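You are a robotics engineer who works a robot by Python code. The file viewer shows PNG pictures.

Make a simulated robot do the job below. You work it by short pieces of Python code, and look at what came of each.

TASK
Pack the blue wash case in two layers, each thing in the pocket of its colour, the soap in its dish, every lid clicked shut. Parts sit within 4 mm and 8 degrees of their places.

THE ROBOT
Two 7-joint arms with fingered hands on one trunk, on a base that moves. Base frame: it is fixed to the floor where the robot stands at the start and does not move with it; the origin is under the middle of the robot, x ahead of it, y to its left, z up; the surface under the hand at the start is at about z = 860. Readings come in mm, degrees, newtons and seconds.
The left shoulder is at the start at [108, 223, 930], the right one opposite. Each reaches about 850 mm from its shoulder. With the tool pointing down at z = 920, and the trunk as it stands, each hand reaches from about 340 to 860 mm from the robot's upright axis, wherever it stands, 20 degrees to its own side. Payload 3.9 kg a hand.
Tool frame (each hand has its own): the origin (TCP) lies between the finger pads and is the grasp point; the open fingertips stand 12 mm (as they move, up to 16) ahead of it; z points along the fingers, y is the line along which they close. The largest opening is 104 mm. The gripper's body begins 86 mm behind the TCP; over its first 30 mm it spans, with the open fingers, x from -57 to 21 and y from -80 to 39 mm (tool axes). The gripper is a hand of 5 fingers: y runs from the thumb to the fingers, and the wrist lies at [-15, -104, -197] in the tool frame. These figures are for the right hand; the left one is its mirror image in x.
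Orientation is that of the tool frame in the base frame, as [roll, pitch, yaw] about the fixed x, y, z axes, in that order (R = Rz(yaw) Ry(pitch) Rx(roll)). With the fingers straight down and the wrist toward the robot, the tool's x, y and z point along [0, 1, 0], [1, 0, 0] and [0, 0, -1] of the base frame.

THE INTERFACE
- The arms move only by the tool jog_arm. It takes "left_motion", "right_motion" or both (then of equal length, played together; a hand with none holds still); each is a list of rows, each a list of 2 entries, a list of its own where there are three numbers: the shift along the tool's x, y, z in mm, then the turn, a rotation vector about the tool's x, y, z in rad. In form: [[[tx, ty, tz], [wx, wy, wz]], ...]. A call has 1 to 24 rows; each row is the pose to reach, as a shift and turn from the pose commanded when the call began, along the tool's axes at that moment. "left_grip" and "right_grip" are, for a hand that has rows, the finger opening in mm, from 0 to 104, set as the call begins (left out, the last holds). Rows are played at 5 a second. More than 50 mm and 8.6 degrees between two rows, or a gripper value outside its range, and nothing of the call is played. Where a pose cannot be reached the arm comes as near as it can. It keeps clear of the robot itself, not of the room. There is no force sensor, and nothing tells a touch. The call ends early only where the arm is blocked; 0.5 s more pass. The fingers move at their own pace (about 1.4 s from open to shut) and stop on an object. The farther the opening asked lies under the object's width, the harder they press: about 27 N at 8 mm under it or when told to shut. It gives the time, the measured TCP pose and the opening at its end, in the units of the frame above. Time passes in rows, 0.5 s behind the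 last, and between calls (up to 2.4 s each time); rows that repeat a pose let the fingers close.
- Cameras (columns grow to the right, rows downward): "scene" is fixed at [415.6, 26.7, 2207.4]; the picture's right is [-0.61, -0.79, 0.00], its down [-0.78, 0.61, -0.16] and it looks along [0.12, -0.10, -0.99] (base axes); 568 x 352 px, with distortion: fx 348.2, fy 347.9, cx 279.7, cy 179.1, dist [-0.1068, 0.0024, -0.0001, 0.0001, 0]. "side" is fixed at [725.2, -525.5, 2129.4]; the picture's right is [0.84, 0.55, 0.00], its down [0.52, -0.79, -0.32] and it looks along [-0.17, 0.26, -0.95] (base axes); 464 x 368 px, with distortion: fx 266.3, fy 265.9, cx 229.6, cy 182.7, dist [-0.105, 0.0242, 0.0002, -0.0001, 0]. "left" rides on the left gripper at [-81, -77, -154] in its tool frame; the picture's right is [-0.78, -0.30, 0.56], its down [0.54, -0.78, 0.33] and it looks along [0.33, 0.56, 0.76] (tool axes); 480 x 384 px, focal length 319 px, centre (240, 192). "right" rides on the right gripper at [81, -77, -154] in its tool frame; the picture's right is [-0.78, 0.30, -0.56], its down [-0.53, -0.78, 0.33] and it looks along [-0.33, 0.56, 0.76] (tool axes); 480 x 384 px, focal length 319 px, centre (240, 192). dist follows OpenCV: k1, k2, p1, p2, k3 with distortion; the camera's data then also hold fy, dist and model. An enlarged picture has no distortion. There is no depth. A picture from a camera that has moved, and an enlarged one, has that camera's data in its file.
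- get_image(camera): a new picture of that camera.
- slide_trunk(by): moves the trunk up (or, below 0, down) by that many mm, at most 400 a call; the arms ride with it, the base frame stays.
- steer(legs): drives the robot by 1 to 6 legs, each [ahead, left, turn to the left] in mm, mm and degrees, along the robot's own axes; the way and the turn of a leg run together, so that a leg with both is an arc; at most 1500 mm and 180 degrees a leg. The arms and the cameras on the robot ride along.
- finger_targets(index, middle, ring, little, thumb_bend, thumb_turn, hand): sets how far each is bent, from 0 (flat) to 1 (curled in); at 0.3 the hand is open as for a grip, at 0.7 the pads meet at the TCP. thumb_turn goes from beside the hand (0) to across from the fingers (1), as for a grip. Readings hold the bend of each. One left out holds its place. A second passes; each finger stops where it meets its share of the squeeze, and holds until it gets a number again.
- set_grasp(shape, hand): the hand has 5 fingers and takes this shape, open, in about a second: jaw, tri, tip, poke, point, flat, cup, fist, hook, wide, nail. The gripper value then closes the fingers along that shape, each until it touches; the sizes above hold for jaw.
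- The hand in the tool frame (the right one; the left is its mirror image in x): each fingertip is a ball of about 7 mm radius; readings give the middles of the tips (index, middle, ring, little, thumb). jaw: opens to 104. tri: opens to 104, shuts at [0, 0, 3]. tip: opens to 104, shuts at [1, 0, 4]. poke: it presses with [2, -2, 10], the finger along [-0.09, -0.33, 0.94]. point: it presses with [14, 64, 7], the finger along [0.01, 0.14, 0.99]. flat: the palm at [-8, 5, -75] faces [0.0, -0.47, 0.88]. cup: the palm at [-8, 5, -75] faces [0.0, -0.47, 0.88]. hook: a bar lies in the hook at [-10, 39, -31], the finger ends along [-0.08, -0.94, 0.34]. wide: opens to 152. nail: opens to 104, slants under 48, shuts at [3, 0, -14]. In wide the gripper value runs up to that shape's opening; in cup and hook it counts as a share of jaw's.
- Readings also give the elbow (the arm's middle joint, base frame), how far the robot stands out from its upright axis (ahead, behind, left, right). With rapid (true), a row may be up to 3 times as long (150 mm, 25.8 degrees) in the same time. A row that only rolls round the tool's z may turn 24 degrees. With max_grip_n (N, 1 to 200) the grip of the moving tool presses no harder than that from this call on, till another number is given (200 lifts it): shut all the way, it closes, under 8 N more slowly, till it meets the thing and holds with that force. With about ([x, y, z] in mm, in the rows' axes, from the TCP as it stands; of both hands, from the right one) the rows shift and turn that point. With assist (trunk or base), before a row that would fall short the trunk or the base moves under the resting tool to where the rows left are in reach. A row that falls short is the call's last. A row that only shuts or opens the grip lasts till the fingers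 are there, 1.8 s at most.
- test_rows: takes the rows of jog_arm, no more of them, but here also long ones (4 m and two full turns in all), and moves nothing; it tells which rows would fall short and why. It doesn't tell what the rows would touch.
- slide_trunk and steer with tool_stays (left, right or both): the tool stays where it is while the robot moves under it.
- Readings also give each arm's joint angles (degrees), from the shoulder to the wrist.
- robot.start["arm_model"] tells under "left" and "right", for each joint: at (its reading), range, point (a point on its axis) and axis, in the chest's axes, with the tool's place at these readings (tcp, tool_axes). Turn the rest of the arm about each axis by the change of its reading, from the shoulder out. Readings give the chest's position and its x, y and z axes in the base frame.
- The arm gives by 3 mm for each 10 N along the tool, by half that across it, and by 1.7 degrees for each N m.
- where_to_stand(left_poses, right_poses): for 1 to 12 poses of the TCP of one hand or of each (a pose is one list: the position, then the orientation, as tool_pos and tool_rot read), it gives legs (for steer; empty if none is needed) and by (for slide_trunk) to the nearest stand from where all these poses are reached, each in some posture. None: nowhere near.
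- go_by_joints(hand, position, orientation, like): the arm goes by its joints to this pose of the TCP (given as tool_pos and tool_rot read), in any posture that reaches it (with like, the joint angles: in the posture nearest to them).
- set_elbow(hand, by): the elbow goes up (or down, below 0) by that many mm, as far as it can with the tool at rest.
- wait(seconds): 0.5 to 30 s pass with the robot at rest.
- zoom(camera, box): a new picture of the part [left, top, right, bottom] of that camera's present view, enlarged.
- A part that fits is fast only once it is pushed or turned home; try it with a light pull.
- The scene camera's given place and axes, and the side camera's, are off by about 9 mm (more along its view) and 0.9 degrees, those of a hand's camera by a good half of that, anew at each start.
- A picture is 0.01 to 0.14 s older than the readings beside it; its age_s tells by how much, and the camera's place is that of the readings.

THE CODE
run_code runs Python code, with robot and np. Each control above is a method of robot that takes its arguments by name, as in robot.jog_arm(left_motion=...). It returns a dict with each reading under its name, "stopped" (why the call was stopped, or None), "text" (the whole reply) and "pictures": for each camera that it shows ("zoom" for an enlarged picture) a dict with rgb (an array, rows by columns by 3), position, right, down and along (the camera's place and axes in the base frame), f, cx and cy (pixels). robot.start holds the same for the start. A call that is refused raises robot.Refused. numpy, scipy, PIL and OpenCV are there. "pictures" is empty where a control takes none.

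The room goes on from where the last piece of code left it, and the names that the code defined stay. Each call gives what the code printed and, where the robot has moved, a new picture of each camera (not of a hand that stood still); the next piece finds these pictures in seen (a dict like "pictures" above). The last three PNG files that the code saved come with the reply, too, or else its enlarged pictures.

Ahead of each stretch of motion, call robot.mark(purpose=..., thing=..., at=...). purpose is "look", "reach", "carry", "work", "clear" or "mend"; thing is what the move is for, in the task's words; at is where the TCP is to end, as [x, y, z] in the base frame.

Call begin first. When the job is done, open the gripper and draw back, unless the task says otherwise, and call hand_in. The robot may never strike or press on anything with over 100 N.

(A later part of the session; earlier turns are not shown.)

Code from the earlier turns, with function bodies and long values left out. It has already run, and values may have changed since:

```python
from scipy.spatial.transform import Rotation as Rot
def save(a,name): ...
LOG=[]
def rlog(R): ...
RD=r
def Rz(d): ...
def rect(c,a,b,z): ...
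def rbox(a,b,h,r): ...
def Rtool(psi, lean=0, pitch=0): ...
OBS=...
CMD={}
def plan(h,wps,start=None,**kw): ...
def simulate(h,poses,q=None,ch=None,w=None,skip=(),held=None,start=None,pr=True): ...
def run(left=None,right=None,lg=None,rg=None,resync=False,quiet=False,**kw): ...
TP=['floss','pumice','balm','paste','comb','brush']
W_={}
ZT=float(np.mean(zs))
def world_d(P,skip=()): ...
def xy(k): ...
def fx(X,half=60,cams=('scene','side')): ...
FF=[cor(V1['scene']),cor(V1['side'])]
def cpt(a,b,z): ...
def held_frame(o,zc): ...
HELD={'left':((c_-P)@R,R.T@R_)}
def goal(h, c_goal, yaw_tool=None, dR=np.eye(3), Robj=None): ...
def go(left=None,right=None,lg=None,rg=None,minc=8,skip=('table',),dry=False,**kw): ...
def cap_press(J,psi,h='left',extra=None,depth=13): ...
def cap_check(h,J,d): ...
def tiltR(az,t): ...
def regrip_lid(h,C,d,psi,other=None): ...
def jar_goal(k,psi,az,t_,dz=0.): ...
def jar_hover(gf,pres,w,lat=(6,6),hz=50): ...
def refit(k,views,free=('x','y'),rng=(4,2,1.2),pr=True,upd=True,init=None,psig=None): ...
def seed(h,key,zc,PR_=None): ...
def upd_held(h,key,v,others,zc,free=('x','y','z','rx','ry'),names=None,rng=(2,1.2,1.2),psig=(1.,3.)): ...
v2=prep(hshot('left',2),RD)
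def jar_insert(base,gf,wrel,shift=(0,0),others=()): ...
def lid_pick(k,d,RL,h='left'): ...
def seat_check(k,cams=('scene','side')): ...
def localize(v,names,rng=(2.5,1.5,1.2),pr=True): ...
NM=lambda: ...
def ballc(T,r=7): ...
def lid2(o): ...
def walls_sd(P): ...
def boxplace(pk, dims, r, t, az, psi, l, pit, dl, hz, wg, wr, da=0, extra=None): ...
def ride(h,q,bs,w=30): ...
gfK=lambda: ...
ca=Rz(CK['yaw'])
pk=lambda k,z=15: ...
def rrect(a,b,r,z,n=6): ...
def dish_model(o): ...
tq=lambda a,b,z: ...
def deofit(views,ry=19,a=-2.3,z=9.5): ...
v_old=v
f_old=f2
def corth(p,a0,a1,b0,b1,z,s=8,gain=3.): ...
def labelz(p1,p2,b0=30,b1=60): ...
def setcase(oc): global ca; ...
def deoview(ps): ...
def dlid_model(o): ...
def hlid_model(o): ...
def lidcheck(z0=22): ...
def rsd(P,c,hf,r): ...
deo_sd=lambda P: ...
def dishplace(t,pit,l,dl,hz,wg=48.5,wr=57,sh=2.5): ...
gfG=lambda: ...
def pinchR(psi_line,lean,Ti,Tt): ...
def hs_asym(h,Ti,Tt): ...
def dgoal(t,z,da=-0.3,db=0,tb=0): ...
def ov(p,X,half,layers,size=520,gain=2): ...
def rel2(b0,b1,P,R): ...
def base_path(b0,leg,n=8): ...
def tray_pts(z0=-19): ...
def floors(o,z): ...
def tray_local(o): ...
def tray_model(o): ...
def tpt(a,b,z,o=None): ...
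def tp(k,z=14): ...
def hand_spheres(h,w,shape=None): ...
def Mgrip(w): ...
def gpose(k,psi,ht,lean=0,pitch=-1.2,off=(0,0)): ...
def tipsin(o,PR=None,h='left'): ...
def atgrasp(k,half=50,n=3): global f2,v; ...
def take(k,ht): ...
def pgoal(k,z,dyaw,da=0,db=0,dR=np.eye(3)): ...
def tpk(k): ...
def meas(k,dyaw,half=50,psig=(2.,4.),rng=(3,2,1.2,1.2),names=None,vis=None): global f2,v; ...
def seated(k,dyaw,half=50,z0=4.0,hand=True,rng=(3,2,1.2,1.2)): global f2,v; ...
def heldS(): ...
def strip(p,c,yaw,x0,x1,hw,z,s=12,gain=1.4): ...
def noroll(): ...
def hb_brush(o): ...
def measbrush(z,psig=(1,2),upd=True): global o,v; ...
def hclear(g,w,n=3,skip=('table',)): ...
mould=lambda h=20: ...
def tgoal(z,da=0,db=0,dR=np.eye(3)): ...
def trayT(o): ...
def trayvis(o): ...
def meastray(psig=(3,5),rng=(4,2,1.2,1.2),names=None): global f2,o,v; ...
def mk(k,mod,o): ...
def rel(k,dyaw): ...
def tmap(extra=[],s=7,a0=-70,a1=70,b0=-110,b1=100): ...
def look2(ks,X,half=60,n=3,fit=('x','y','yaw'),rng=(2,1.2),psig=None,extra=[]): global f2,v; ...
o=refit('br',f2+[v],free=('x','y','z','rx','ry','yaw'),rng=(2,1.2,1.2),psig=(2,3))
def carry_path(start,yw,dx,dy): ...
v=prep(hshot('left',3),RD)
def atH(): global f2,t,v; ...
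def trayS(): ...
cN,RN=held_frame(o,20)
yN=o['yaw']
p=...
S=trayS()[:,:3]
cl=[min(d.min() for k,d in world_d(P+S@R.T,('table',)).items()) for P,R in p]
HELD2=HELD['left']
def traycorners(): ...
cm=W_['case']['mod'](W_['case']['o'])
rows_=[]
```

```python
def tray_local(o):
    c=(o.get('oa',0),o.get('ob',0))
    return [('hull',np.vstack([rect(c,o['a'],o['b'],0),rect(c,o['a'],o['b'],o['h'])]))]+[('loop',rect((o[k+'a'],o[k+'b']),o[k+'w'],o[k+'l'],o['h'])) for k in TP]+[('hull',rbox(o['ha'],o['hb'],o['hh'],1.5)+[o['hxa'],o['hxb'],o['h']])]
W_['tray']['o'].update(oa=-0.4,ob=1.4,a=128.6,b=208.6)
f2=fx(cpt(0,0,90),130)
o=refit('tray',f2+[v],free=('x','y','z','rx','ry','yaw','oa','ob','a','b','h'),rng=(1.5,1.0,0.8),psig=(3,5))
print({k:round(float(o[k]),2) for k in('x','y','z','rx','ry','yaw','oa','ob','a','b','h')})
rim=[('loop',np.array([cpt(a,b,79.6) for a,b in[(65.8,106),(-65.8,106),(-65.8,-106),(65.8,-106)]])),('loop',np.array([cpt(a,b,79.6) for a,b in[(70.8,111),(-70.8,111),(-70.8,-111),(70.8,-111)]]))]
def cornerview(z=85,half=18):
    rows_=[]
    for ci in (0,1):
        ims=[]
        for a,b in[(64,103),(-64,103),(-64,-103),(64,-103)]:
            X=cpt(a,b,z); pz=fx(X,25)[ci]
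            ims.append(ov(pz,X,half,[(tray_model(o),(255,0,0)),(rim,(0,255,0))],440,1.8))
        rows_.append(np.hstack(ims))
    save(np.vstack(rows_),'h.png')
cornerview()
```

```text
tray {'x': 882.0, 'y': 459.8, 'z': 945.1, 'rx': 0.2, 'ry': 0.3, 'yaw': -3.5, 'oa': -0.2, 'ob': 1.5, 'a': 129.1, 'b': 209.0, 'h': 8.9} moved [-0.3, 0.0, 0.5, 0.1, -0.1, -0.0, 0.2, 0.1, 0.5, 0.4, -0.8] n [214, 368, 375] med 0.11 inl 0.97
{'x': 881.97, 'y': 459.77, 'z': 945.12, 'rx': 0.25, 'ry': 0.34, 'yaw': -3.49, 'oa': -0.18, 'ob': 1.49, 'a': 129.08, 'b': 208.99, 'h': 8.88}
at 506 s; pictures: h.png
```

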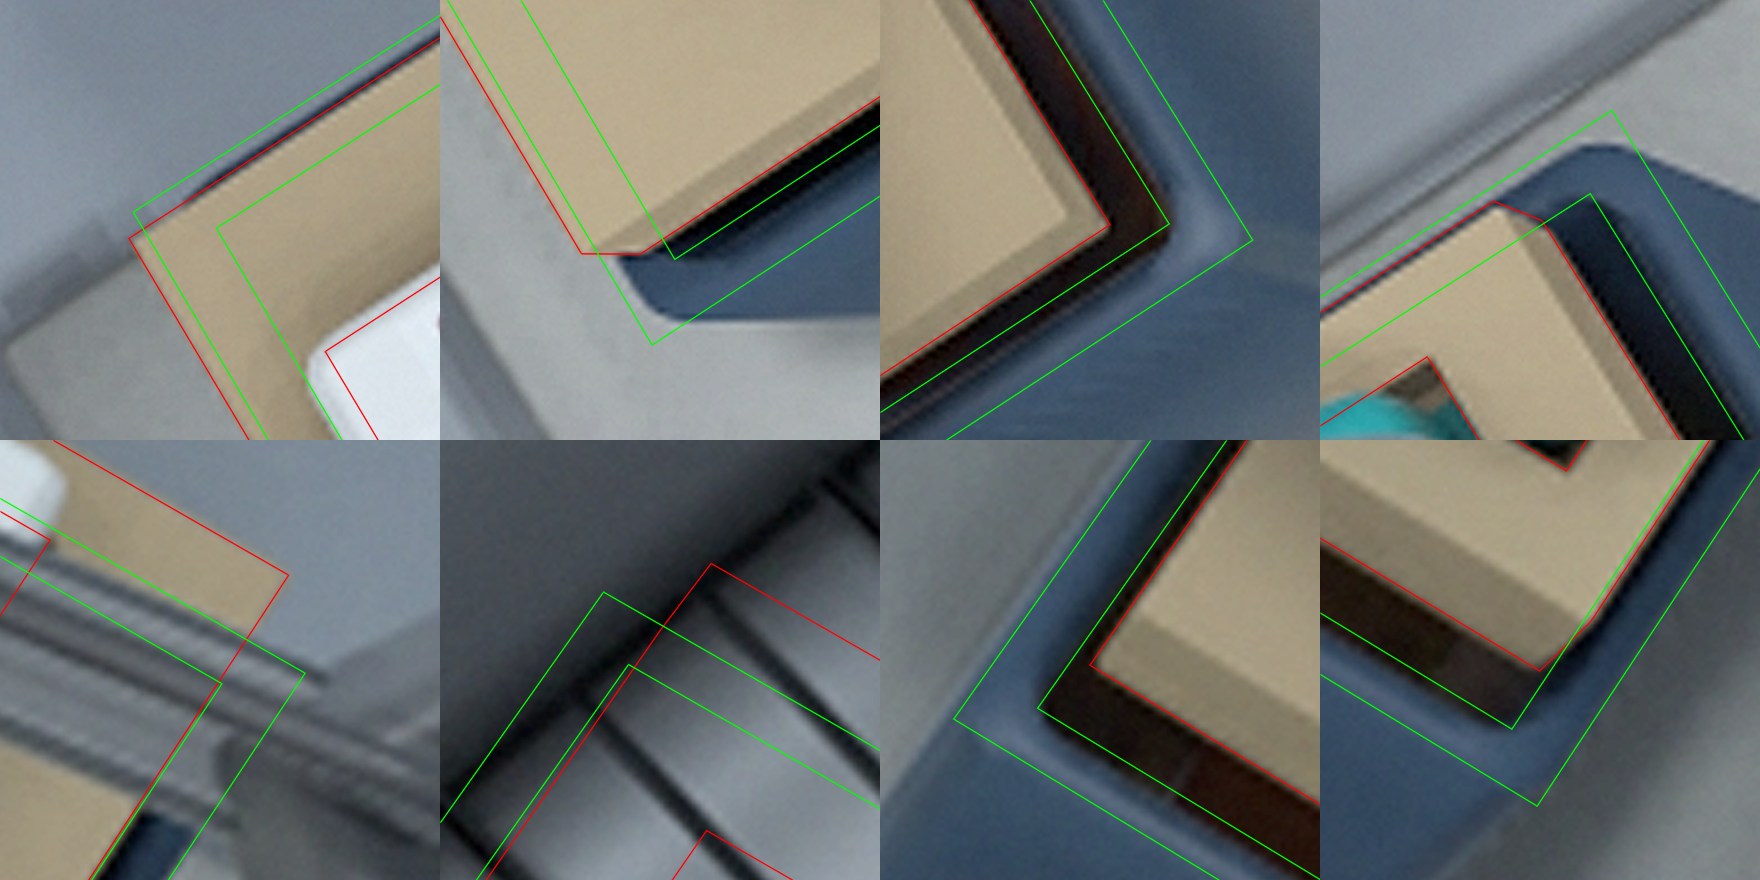

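```python
o=dict(W_['tray']['o']); oa,ob=o['oa'],o['ob']
c_,R_=held_frame(o,20); d_=R_@[oa,ob,0]
for k in TP: o[k+'a']-=oa; o[k+'b']-=ob
o['hxa']-=oa; o['hxb']-=ob; o['x']+=d_[0]; o['y']+=d_[1]; o['z']+=d_[2]; o['oa']=o['ob']=0; o['hh']+=0.7
W_['tray']['o']=o
c_,R_=held_frame(o,20); P,R=CMD['left']; HELD['left']=((c_-P)@R,R.T@R_)
def traycorners():
    c_,R_=held_frame(o,20); V=np.array([[a,b,0] for a,b in[(64.5,104.5),(64.5,-104.5),(-64.5,-104.5),(-64.5,104.5)]]); print('corners',((c_+V@R_.T-cpt(0,0,0))@ca).round(1).tolist())
traycorners()
r=run(left=plan('left',[tgoal(81.8)],v0=2,v1=2,acc=2,vmax=3))
meastray(rng=(2,1.2,1.0)); traycorners()
```

```text
corners [[63.6, 106.4, 84.1], [64.6, -102.6, 83.3], [-64.4, -103.2, 84.1], [-65.4, 105.8, 84.9]]
t 507.0 left [876.1, 458.7, 969.0] err [-1.3 -1.   1.3] [-0.1  0.  -0.2] w 6.9 q [  85.   65. -100.   60.   57.  -80.  112.] elb [ 537.  412. 1232.] chest z 1247.9
left loc ['case', 'nut1', 'nut2'] n 192 med 0.01 true [877.  459.9 968.4] -cmd [-0.4  0.2  0.6] [-0.   0.  -0.2] -read [ 0.9  1.2 -0.6]
tray {'x': 881.6, 'y': 460.3, 'z': 943.3, 'rx': 0.0, 'ry': 0.1, 'yaw': -4.0} moved [0.0, 0.4, -0.2, 0.0, 0.1, -0.0] n [217, 395, 381] med 0.10 inl 0.93
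held in tool [-1.1  0.5 25.5] was [-1.1  0.1 25.3]
in case frame [-0.5  0.6 82.2] [ 0.   0.1 -0.2]
corners [[64.4, 104.8, 82.1], [63.6, -104.2, 82.1], [-65.4, -103.7, 82.4], [-64.6, 105.3, 82.4]]
at 507 s; pictures: scene, side, h.png
```

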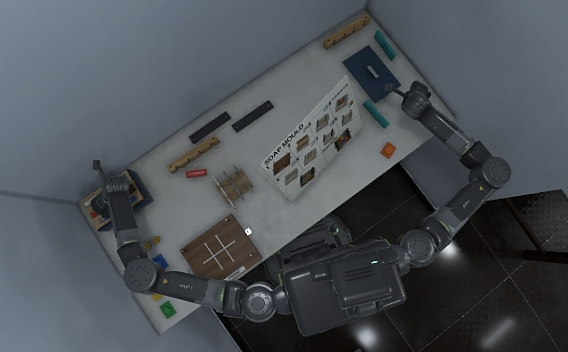

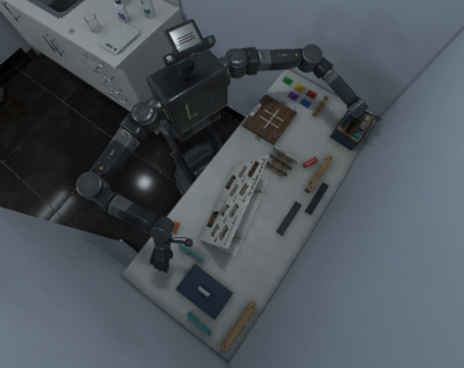

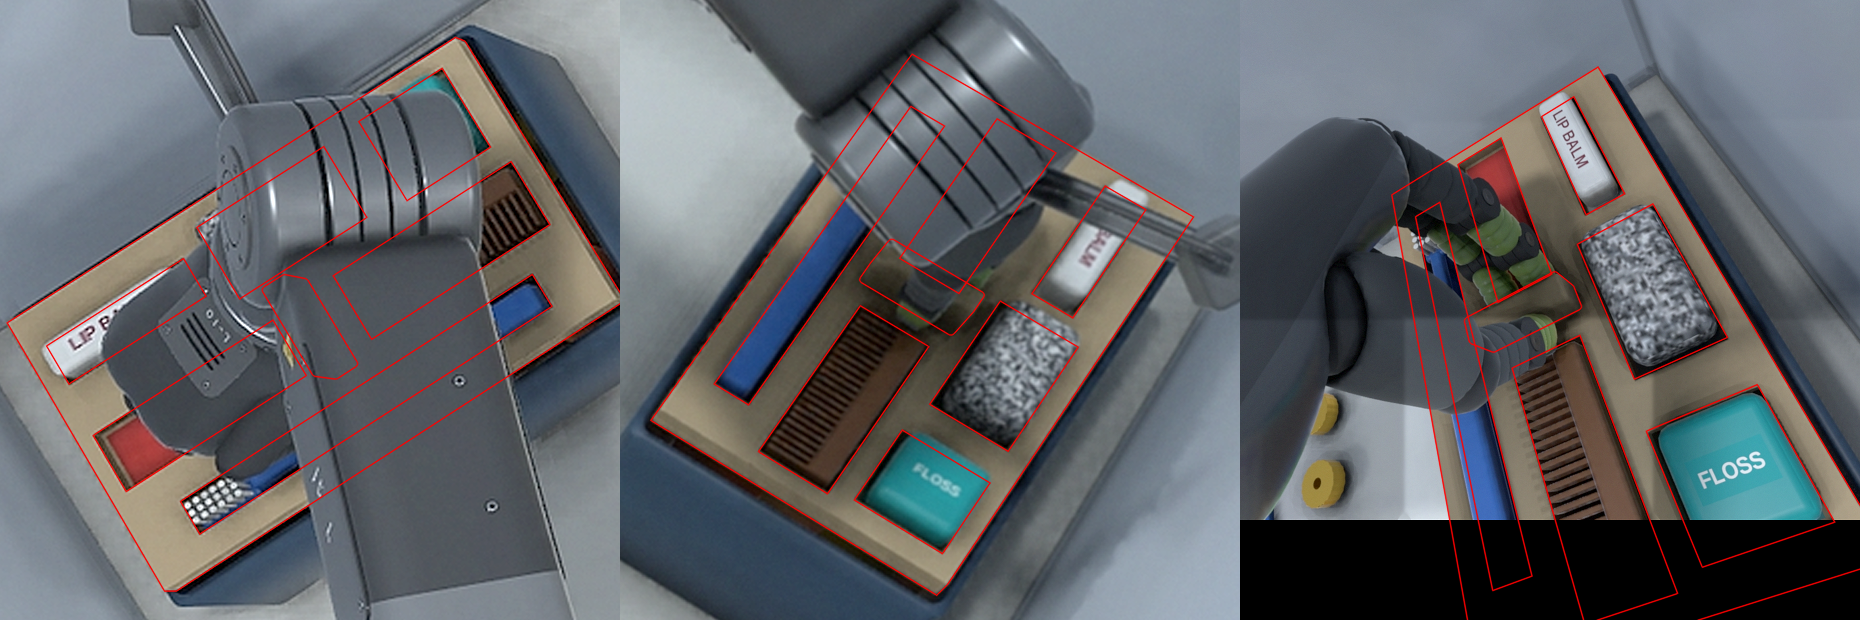

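```python
r=run(left=[tgoal(z) for z in(81.2,79.6,77.6,75.6)])
meastray(rng=(3,1.5,1.0)); traycorners()
```

```text
t 508.1 left [876.2, 459.8, 960.7] err [-1.2  0.5 -1. ] [-0.5 -0.2 -0.1] w 6.9 q [ 84.  65. -99.  59.  57. -78. 112.] elb [ 538.  407. 1230.] chest z 1247.9
left loc ['case', 'nut1'] n 183 med 0.01 true [877.4 459.2 961.7] -cmd [ 0.1 -0.  -0.1] [-0.4 -0.3 -0.2] -read [ 1.2 -0.6  1. ]
tray {'x': 882.1, 'y': 459.0, 'z': 936.4, 'rx': -0.1, 'ry': -0.0, 'yaw': -4.0} moved [-0.0, -0.6, -0.2, 0.3, 0.2, -0.0] n [228, 408, 381] med 0.10 inl 0.92
held in tool [-1.   0.  25.6] was [-1.1  0.5 25.5]
in case frame [ 0.1 -0.7 75.4] [-0.1 -0.  -0.3]
corners [[65.1, 103.5, 75.3], [64.1, -105.5, 75.5], [-64.9, -104.9, 75.5], [-63.9, 104.1, 75.3]]
at 508 s; pictures: scene, left, side, h.png
```

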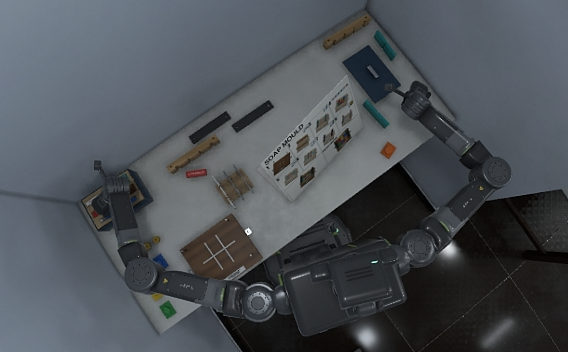

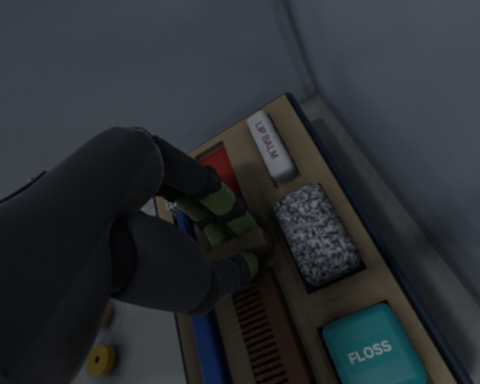

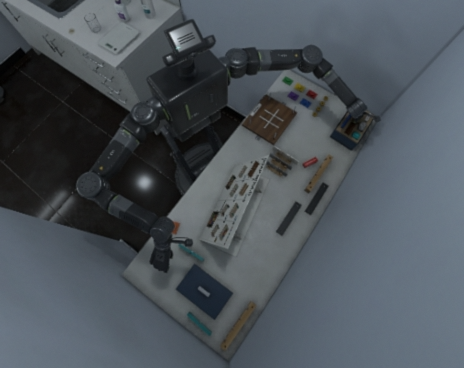

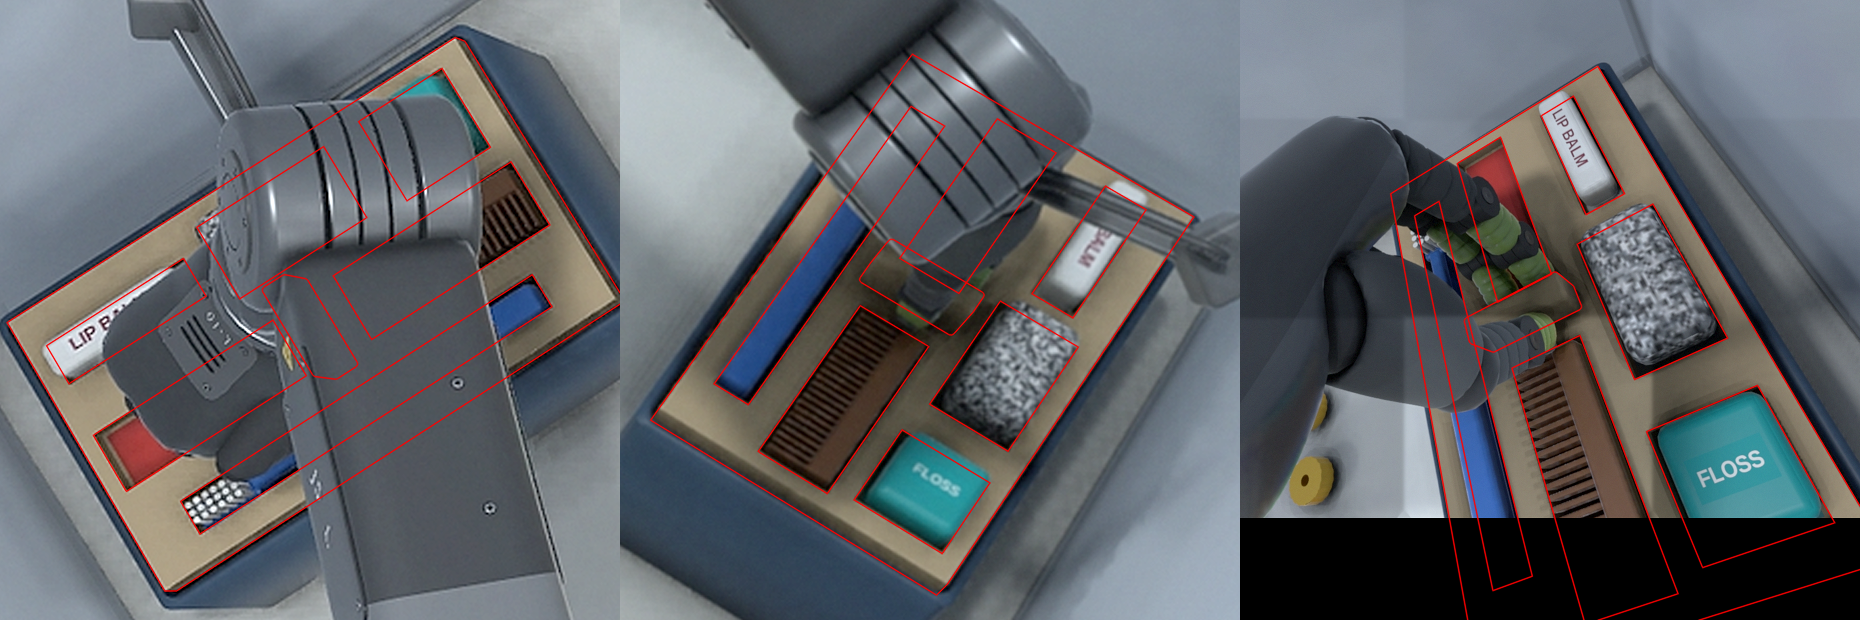

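```python
p=plan('left',[tgoal(47,0,0.2)],v0=3,v1=3,acc=2,vmax=6)
r=go(left=p,minc=6)
meastray(rng=(3,1.5,1.0)); traycorners()
```

```text
left rows 7 ikerr 0.0 jm 36 q [  81.   64. -100.   58.   57.  -75.  114.] elb [ 543.  404. 1217.] | hand-wallB 18@6, hand-caseN 26@6, hand-caseF 55@3, hand-caseL 71@6, hand-caseR 73@6
t 509.8 left [876.9, 458.9, 931.9] err [-0.5 -1.2 -1.4] [ 0.3 -0.   0.3] w 7.0 q [ 80.  63. -99.  57.  57. -76. 115.] elb [ 542.  401. 1218.] chest z 1247.9
left loc ['case', 'nut1'] n 205 med 0.00 true [877.3 460.1 933.3] -cmd [-0.1 -0.1 -0. ] [ 0.4 -0.1  0.3] -read [0.4 1.2 1.4]
tray {'x': 882.2, 'y': 460.0, 'z': 908.5, 'rx': 1.1, 'ry': -1.1, 'yaw': -4.1} moved [0.3, 0.1, 0.4, 0.7, -1.0, -0.7] n [157, 287, 376] med 0.12 inl 0.90
held in tool [-1.6  0.4 25.3] was [-1.   0.  25.6]
in case frame [ 0.5  0.7 47.4] [ 1.2 -1.  -0.4]
corners [[65.7, 104.8, 50.7], [64.3, -104.2, 46.3], [-64.7, -103.3, 44.1], [-63.3, 105.7, 48.5]]
at 510 s; pictures: scene, left, side, h.png
```

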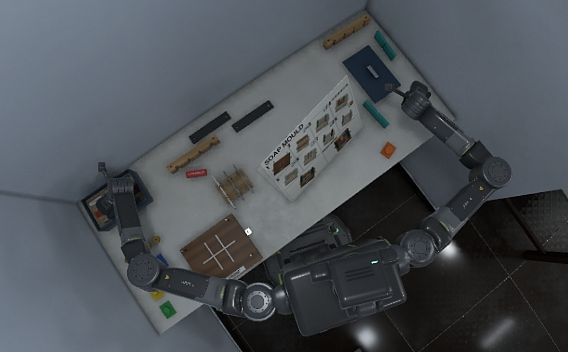

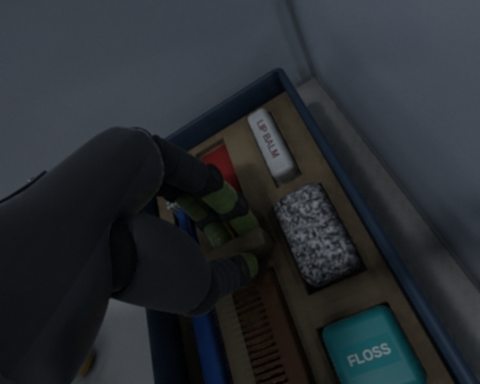

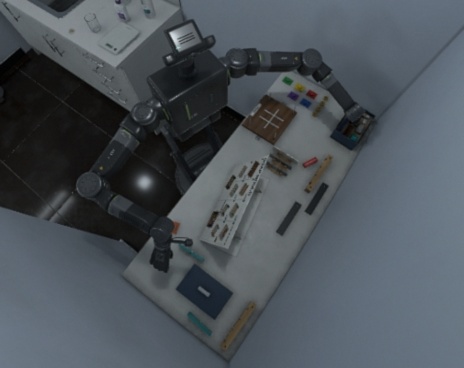

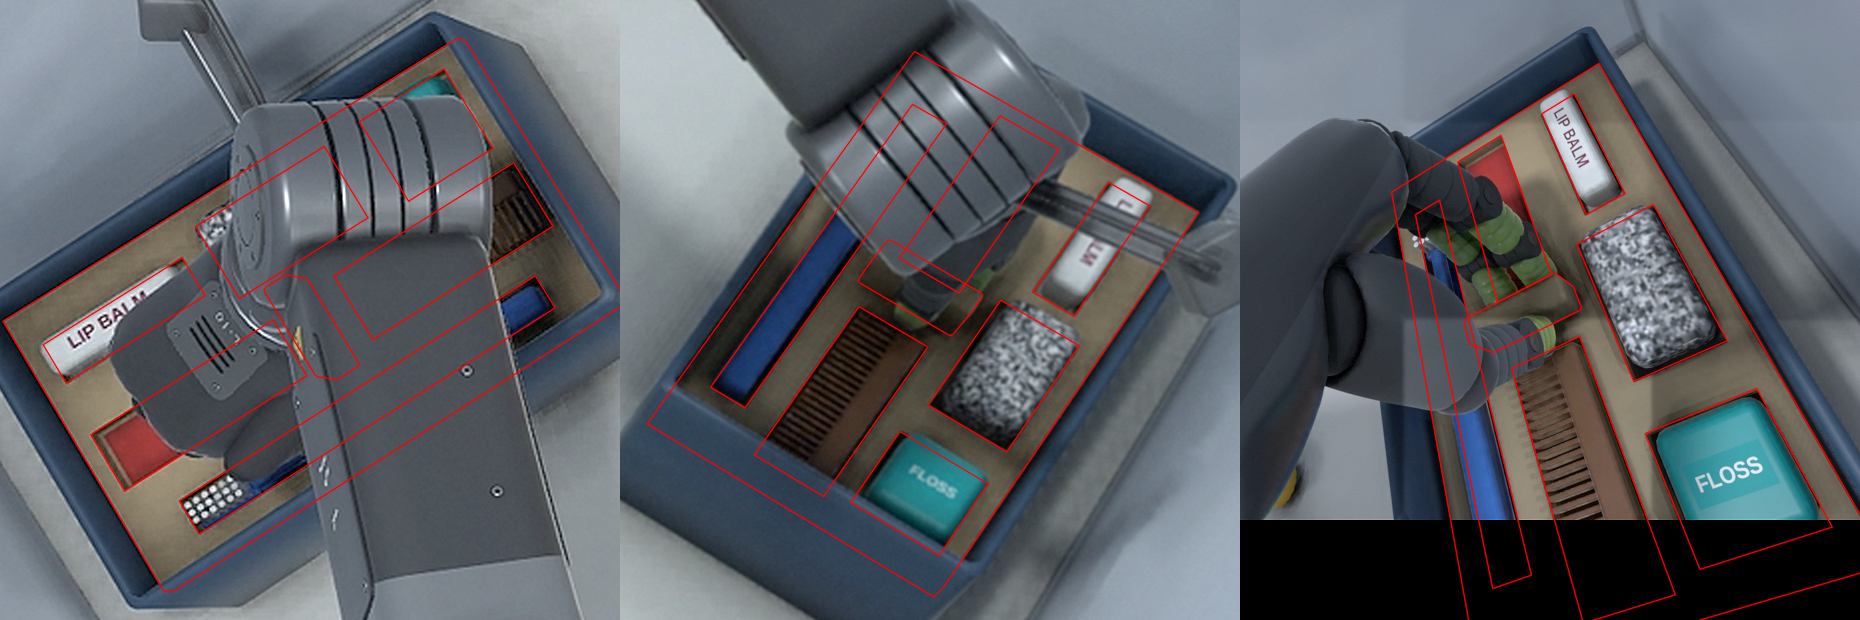

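```python
P0,R0=CMD['left']; Rn=Rot.from_rotvec(ca@[-0.4,0.1,0.1],degrees=True).as_matrix()@R0
d_=ca@[-0.6,-0.6,0]
r=run(left=[(P0+d_+[0,0,-z],Rn) for z in(2,4.5,6.5)])
meastray(rng=(3,1.5,1.0)); traycorners(); print(RD['left_fingertips'])
```

```text
t 510.7 left [877.6, 458.2, 929.4] err [ 1.  -1.3  2.6] [-0.3 -0.2 -0. ] w 7.0 q [ 80.  63. -99.  56.  57. -75. 114.] elb [ 543.  402. 1216.] chest z 1249.1
left loc ['case', 'nut1'] n 202 med 0.01 true [876.9 460.  929.9] -cmd [0.3 0.5 3.1] [-0.2 -0.1  0. ] -read [-0.7  1.8  0.5]
tray {'x': 881.8, 'y': 459.8, 'z': 905.3, 'rx': 0.3, 'ry': -0.0, 'yaw': -4.5} moved [-0.1, -0.1, 0.3, -0.2, 1.1, -0.5] n [151, 265, 375] med 0.10 inl 0.94
held in tool [-1.2  0.2 25. ] was [-1.6  0.4 25.3]
in case frame [-0.2  0.1 44.3] [ 0.3  0.  -0.8]
corners [[65.7, 103.8, 44.8], [62.8, -105.2, 43.8], [-66.1, -103.5, 43.8], [-63.3, 105.5, 44.8]]
[[-10.2, 10.3, 3.9], [9.3, 11.3, 2.7], [24.8, -3.6, -65.0], [36.9, -5.7, -71.9], [-0.2, -11.1, 2.9]]
at 511 s; pictures: scene, left, side, h.png
```

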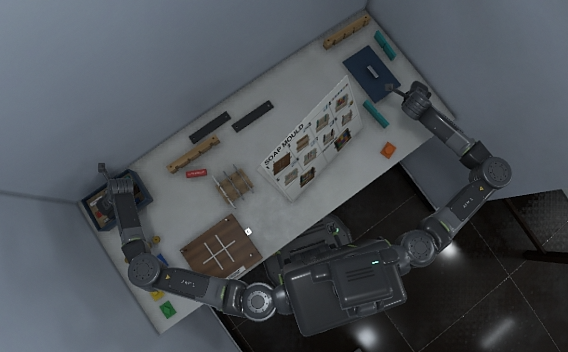

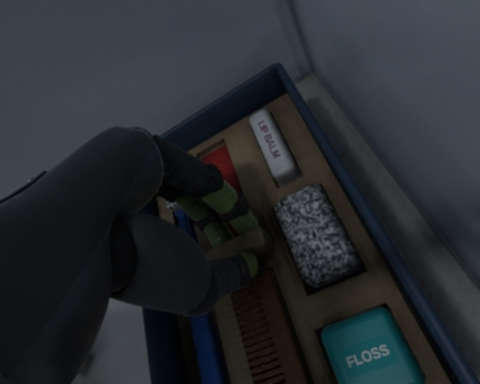

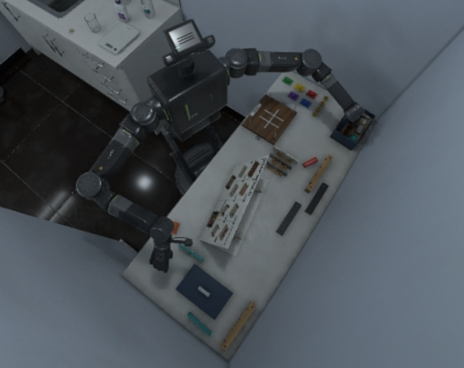

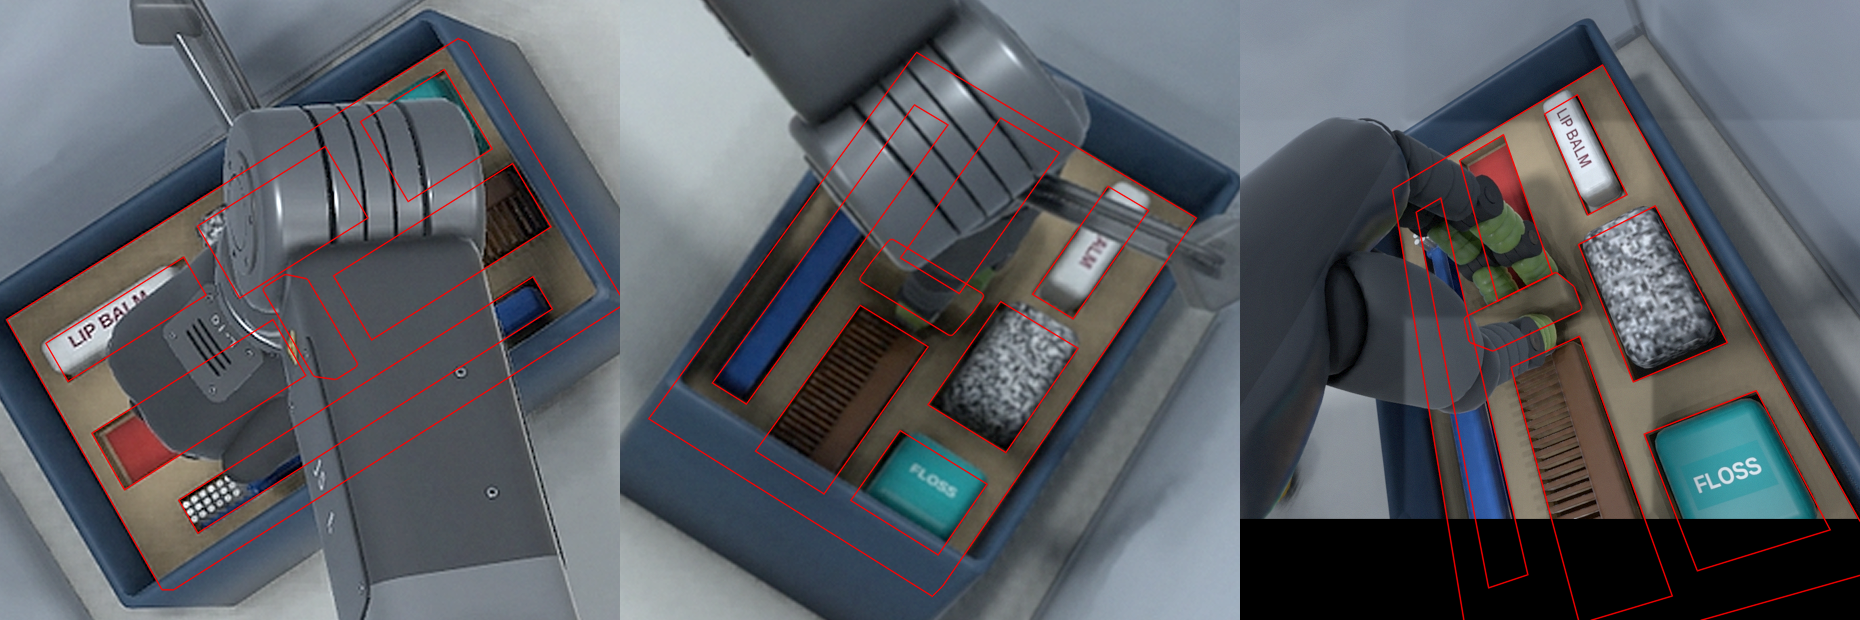

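```python
def hasrgb(x): return isinstance(x,dict) and 'rgb' in x and 'position' in x
for k_,x in list(globals().items()):
    try:
        if hasrgb(x): print(k_,x['rgb'].shape,np.round(x['position']),x.get('cam'),round(x['f']))
        elif isinstance(x,(list,tuple)) and len(x) and hasrgb(x[0]): print(k_,'list',len(x),x[0]['rgb'].shape,np.round(x[0]['position']),round(x[0]['f']))
        elif isinstance(x,dict) and len(x) and any(hasrgb(y) for y in x.values()): print(k_,'dict',list(x)[:8])
    except Exception as e: pass
print(len(LOG), [ (i,list(r_['pictures'])) for i,r_ in enumerate(LOG) if r_.get('pictures')][:3])
```

```text
seen dict ['scene', 'right', 'left', 'side']
v (1117, 1396, 3) [ 931.  380. 1094.] left 928
V0 dict ['scene', 'side', 'left', 'right']
pa (351, 568, 3) [ 409.   30. 2211.] scene 4744
pb (1117, 1396, 3) [ 471.  100. 1301.] left 928
qs list 3 (620, 620, 3) [ 409.   30. 2211.] 8214
qJ list 2 (900, 900, 3) [ 410.   25. 2192.] 5129
qT list 2 (900, 900, 3) [ 410.   25. 2192.] 4161
qD list 2 (900, 900, 3) [ 410.   25. 2192.] 2940
qM list 2 (900, 900, 3) [ 410.   25. 2192.] 2752
qL list 2 (900, 900, 3) [ 410.   25. 2192.] 3678
A (1082, 1189, 3) [ 725. -526. 2129.] side 1183
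Ac (1082, 1189, 3) [ 719. -510. 2124.] side 1183
Bc (970, 1705, 3) [ 410.   25. 2192.] scene 1782
HV dict [('left', 'scene'), ('left', 'side'), ('left', 'left'), ('right', 'scene'), ('right', 'side'), ('right', 'right')]
QQ dict [('index', 'side'), ('index', 'left'), ('thumb', 'side'), ('thumb', 'left'), ('left', 0), ('left', 4), ('right', 0), ('right', 4)]
F0 list 2 (2213, 2723, 3) [ 410.   25. 2192.] 2068
H1 dict ['left', 'right']
V1 dict ['scene', 'side']
VIEWS list 17 (2213, 2723, 3) [ 416.   27. 2207.] 2068
OLD list 2 (2213, 2723, 3) [ 410.   25. 2192.] 2068
NEW list 2 (2213, 2723, 3) [ 409.   31. 2212.] 2068
v2 (752, 940, 3) [ 860.  293. 1108.] left 625
vq (384, 480, 3) [ 793.  457. 1060.] left 610
H2 dict ['left', 'right']
vq2 dict ['left', 'right']
vl (752, 940, 3) [ 414.  352. 1025.] left 625
qc list 2 (600, 600, 3) [ 409.   31. 2212.] 8600
vs list 2 (374, 464, 3) [ 725. -526. 2129.] 3738
f2 list 2 (351, 568, 3) [ 416.   27. 2207.] 1619
H3 dict ['left', 'right']
H4 dict ['left', 'right']
FF list 2 (2213, 2723, 3) [ 409.   30. 2211.] 2068
va (384, 480, 3) [ 830.  342. 1064.] left 733
fc list 2 (351, 568, 3) [ 416.   27. 2207.] 3144
ps (374, 464, 3) [ 727. -520. 2143.] side 3738
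vr (752, 940, 3) [ 375.   64. 1026.] right 625
vb (1117, 1396, 3) [ 485. -555. 1156.] right 928
fb list 2 (351, 568, 3) [ 416.   27. 2207.] 2074
vh (384, 480, 3) [ 545.  203. 1039.] left 1434
fd list 2 (351, 568, 3) [ 416.   27. 2207.] 3804
fl list 2 (351, 568, 3) [ 416.   27. 2207.] 3170
v_old (1117, 1396, 3) [ 808.  412. 1032.] left 928
f_old list 2 (351, 568, 3) [ 416.   27. 2207.] 3055
pS (351, 568, 3) [ 409.   30. 2211.] scene 4206
vT (384, 480, 3) [ 731.  -68. 1189.] left 675
vT2 (384, 480, 3) [ 731.  -68. 1189.] left 1784
fT list 2 (351, 568, 3) [ 416.   27. 2207.] 1989
vM (752, 940, 3) [ 731.  -68. 1189.] left 625
vL (384, 480, 3) [ 698. -360. 1190.] left 1193
vL2 (384, 480, 3) [ 698. -360. 1190.] left 1675
vR (752, 940, 3) [ 551. -532. 1152.] right 625
ff list 2 (351, 568, 3) [ 416.   27. 2207.] 2457
pb_ (351, 568, 3) [ 409.   30. 2211.] scene 4744
fh list 2 (351, 568, 3) [ 416.   27. 2207.] 4744
ft list 2 (351, 568, 3) [ 416.   27. 2207.] 4744
vt (384, 480, 3) [ 545.  203. 1039.] left 1179
fe list 2 (351, 568, 3) [ 416.   27. 2207.] 4744
ve (384, 480, 3) [ 600.  130. 1035.] left 1200
vz (384, 480, 3) [ 756.  170. 1043.] left 1056
fz list 2 (351, 568, 3) [ 416.   27. 2207.] 4744
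pz (374, 464, 3) [ 725. -526. 2129.] side 3738
259 []
at 511 s; pictures: none, as the robot has not moved
```

```python
def ledge(z): return [('loop',np.array([cpt(a,b,z) for a,b in[(65.8,100.8),(-65.8,100.8),(-65.8,106),(65.8,106)]])),('loop',np.array([cpt(a,b,z) for a,b in[(65.8,-100.8),(-65.8,-100.8),(-65.8,-106),(65.8,-106)]]))]
ims=[]
for p_,X in[(v_old,cpt(35,103,45)),(v2,cpt(35,103,45)),(f_old[1],cpt(35,103,45)),(FF[0],cpt(35,103,45))]:
    try:
        a_=ov(p_,X,45,[],600,2.6); b_=ov(p_,X,45,[(ledge(40),(255,0,0)),(ledge(44),(255,255,0)),(rim,(0,255,0))],600,2.6)
        ims.append(np.vstack([a_,b_]))
    except Exception as e: print(e)
save(np.hstack(ims[:3]),'h.png')
```

```text
at 511 s; pictures: h.png
```

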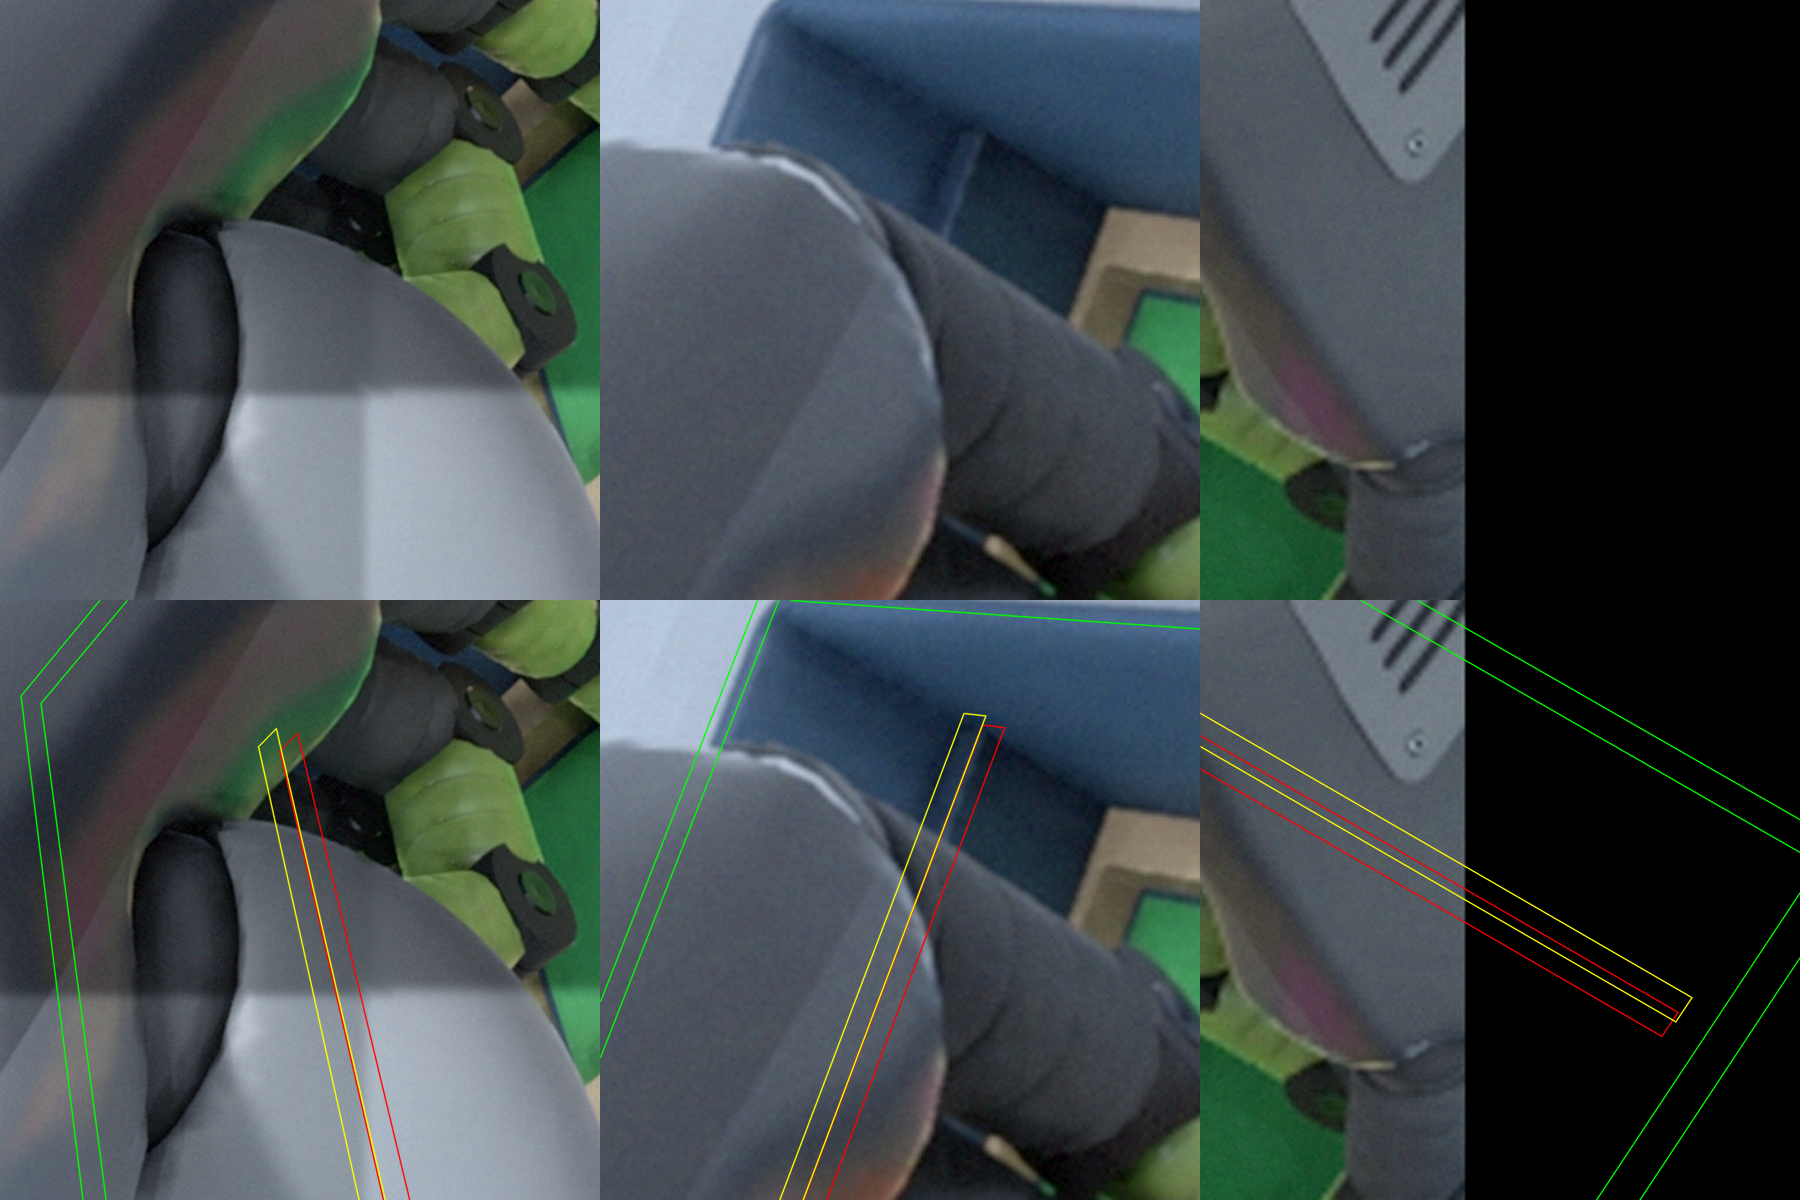

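```python
P0,R0=CMD['left']; P1=P0+[0,0,3.3]
psiP=W_['paste']['o']['yaw']-90
g=gpose('paste',psiP,14.0); gh=(g[0]+[0,0,9],g[1])
OBSp=None
p=[(P1+[0,0,0.3],R0),(P1+[0,0,2],R0)]+plan('left',[(P1+[0,0,62],R0,22),(np.r_[0.5*(P1[:2]+g[0][:2]),1000],Rtool(25,3,0),80),(g[0]+[0,0,55],g[1],30),gh],start=(P1+[0,0,2],R0),v0=6,v1=6,acc=10,vmax=46)
s=simulate('left',p,w=37,skip=('table',),start=(P1,R0))
assert min(v_[0] for v_ in s['best'].values())>10 and s['err']<2
robot.mark(purpose='clear',thing='tray',at=(P1+[0,0,62]).round(1).tolist())
r=run(left=[(P1,R0)])
r=run(left=p[:6],lg=37)
robot.mark(purpose='reach',thing='toothpaste',at=g[0].round(1).tolist())
r=run(left=p[6:])
atgrasp('paste',half=55)
```

```text
left rows 24 ikerr 0.2 jm 33 q [  79.   69. -106.   99.   53.  -32.   44.] elb [ 520.  425. 1217.] | hand-bar1 9@23, hand-wallB 18@0, hand-caseN 25@0, hand-caseR 46@12, hand-plateW 55@23
Traceback (most recent call last):
  File "code313", line 7, in <module>
    assert min(v_[0] for v_ in s['best'].values())>10 and s['err']<2
           ^^^^^^^^^^^^^^^^^^^^^^^^^^^^^^^^^^^^^^^^^^^^^^^^^^^^^^^^^
AssertionError
at 511 s; pictures: none, as the robot has not moved
```

```python
print(OBS['bar1'],W_['bar1']['o'])
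for pitch in(-1.2,-6,-10):
    for off in(0,6,12):
        g=gpose('paste',psiP,14.0,pitch=pitch,off=(off,0)); print(pitch,off,hclear(g,37,2),hclear(g,33,1))
X=[815,140,ZT+20]; ff=fx(X,90); g=gpose('paste',psiP,14.0); S=hand_spheres('left',37); Sw=g[0]+S[:,:3]@g[1].T; lowS=Sw[Sw[:,2]-S[:,3]<ZT+50]
print(np.c_[S,Sw[:,2]-ZT][Sw[:,2]-S[:,3]<ZT+50].round(0))
save(np.hstack([ov(p_,X,90,[(W_['paste']['mod'](W_['paste']['o'])+W_['bar1']['mod'](W_['bar1']['o']),(0,255,0)),(ballc(lowS),(255,0,0))],700,1.5) for p_ in ff]),'h.png')
```

```text
([850.4, 117.7, np.float64(883.3608581734687)], [113.8, 13.1, 22.3], 86.7) {'x': 850.3824665467145, 'y': 117.6762614171457, 'yaw': 86.69818423889656, 'a': 227.5934064450168, 'b': 26.24745717824981, 'h': 44.578898372363916, 'r': 0.5, 'z': np.float64(861.0608581734688)}
-1.2 0 [('bar1', 6.4, 35), ('plateW', 54.3, 18)] [('bar1', 7.5, 35)]
-1.2 6 [('bar1', 3.8, 35), ('plateW', 60.2, 18)] [('bar1', 4.9, 35)]
-1.2 12 [('bar1', 1.2, 35), ('plateW', 66.2, 18)] [('bar1', 2.3, 35)]
-6 0 [('bar1', 9.6, 35), ('plateW', 54.7, 18)] [('bar1', 10.5, 35)]
-6 6 [('bar1', 7.1, 35), ('plateW', 60.6, 18)] [('bar1', 8.0, 35)]
-6 12 [('bar1', 4.6, 35), ('plateW', 66.5, 19)] [('bar1', 5.5, 35)]
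-10 0 [('bar1', 12.3, 34), ('plateW', 55.1, 18)] [('bar1', 13.4, 35)]
-10 6 [('bar1', 9.7, 34), ('plateW', 61.0, 18)] [('bar1', 10.9, 35)]
-10 12 [('bar1', 7.0, 34), ('plateW', 66.8, 19)] [('bar1', 8.4, 34)]
[[ -8.  26.   4.   7.  14.]
 [ -8.  28.   0.   7.  18.]
 [ -8.  30.  -3.   8.  21.]
 [ -7.  32.  -7.   8.  25.]
 [ -7.  34. -10.   8.  29.]
 [ -6.  36. -16.   8.  35.]
 [ -6.  37. -22.   8.  41.]
 [ -6.  38. -28.   9.  46.]
 [ -6.  40. -34.   9.  52.]
 [ -0. -26.   3.   7.  14.]
 [ -0. -29.  -3.   8.  19.]
 [ -0. -31.  -8.   8.  25.]
 [ -1. -34. -13.   8.  30.]
 [ -1. -36. -18.   9.  35.]
 [ -1. -38. -27.   9.  43.]
 [ -2. -39. -35.  10.  52.]
 [ -2. -40. -43.  10.  60.]
 [  9.  26.   4.   7.  14.]
 [  9.  28.   0.   7.  18.]
 [  9.  32.  -7.   8.  25.]
 [  9.  34. -10.   8.  29.]
 [  9.  36. -16.   8.  35.]
 [  9.  38. -28.   9.  46.]
 [  9.  40. -34.   9.  52.]
 [ 26.   0. -40.   8.  58.]
 [ 26.   8. -39.   8.  57.]
 [ 27.  17. -38.   9.  56.]
 [ 27.  25. -37.   9.  55.]]
at 511 s; pictures: h.png
```

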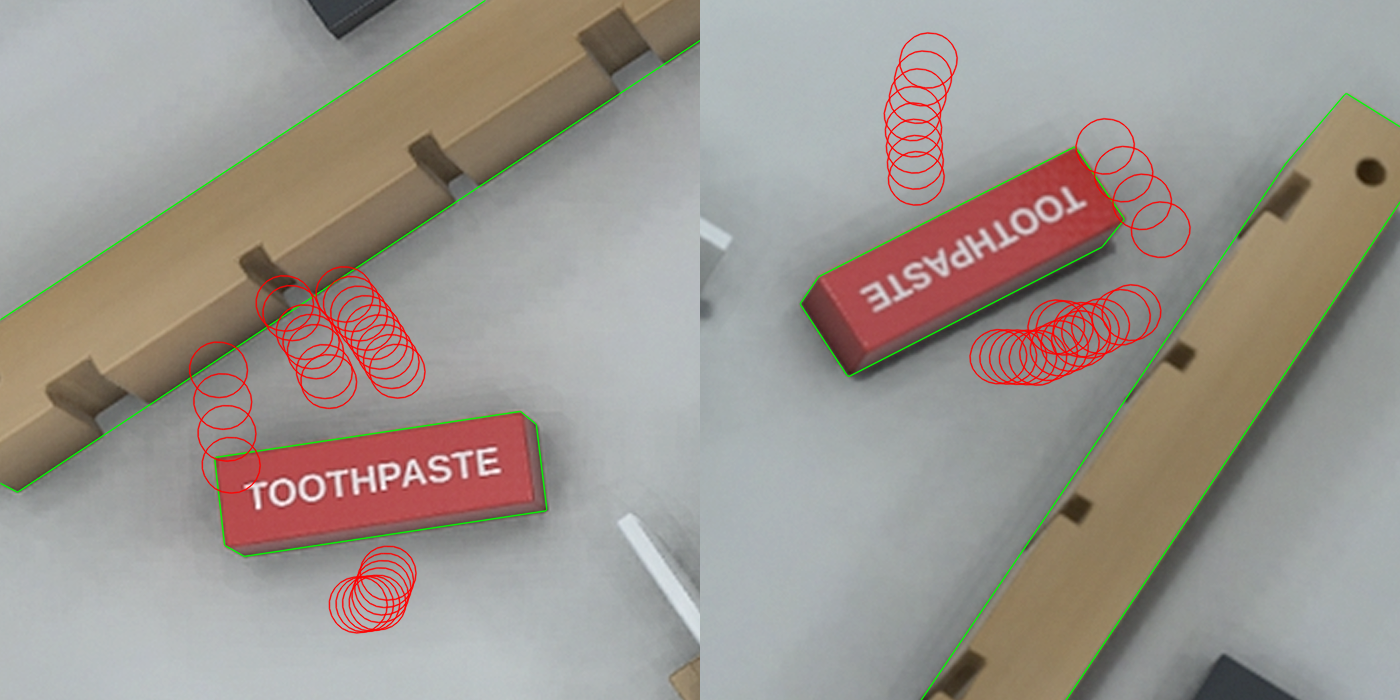

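```python
g=gpose('paste',psiP,14.0,pitch=-2.0,off=(-2,0)); gh=(g[0]+[0,0,10],g[1]); print(hclear(g,35,1))
p=[(P1+[0,0,0.3],R0),(P1+[0,0,2],R0)]+plan('left',[(P1+[0,0,62],R0,22),(np.r_[0.5*(P1[:2]+g[0][:2]),1000],Rtool(25,3,0),80),(g[0]+[-6,2,55],g[1],30),gh],start=(P1+[0,0,2],R0),v0=6,v1=6,acc=10,vmax=46)
s=simulate('left',p,w=35,skip=('table',),start=(P1,R0))
assert min(v_[0] for v_ in s['best'].values())>8 and s['err']<2
robot.mark(purpose='clear',thing='tray',at=(P1+[0,0,62]).round(1).tolist())
r=run(left=[(P1,R0)])
r=run(left=p[:6],lg=35)
robot.mark(purpose='reach',thing='toothpaste',at=g[0].round(1).tolist())
r=run(left=p[6:])
atgrasp('paste',half=55)
```

```text
[('bar1', 8.1, 35)]
left rows 24 ikerr 0.2 jm 33 q [  79.   69. -106.  100.   51.  -31.   46.] elb [ 519.  426. 1217.] | hand-bar1 11@23, hand-wallB 18@0, hand-caseN 25@0, hand-caseR 46@12, hand-plateW 53@23
t 511.2 left [877.2, 458.8, 929.0] err [ 0.3 -1.2 -4.2] [-0.2  0.1 -0.2] w 6.2 q [ 80.  63. -99.  57.  57. -75. 114.] elb [ 537.  402. 1212.] chest z 1249.1
t 514.6 left [874.2, 445.1, 992.3] err [ 1.3 -1.4 -3.3] [-0.1  0.3 -0.1] w 37.0 q [ 86.  68. -96.  66.  54. -82. 108.] elb [ 529.  420. 1236.] chest z 1249.2
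t 518.7 left [784.7, 151.5, 883.7] err [-0.6 -1.1 -4.9] [0.2 0.3 0. ] w 37.0 q [  78.   69. -106.  100.   51.  -32.   46.] elb [ 520.  427. 1215.] chest z 1247.9
left loc ['black1', 'bar1'] n 268 med 0.07 true [784.4 150.7 884.9] -cmd [-0.9 -1.8 -3.8] [ 0.1  0.3 -0. ] -read [-0.3 -0.8  1.2]
paste {'x': 784.9, 'y': 154.9, 'yaw': 60.7} moved [0.1, -0.2, -0.1] n [50, 69, 64] med 0.11 inl 0.92
tips [[-13.4, -27.3, 20.8], [3.7, -25.7, 20.3], [-4.2, 22.9, 18.9]]
at 519 s; pictures: scene, left, side, h.png
```

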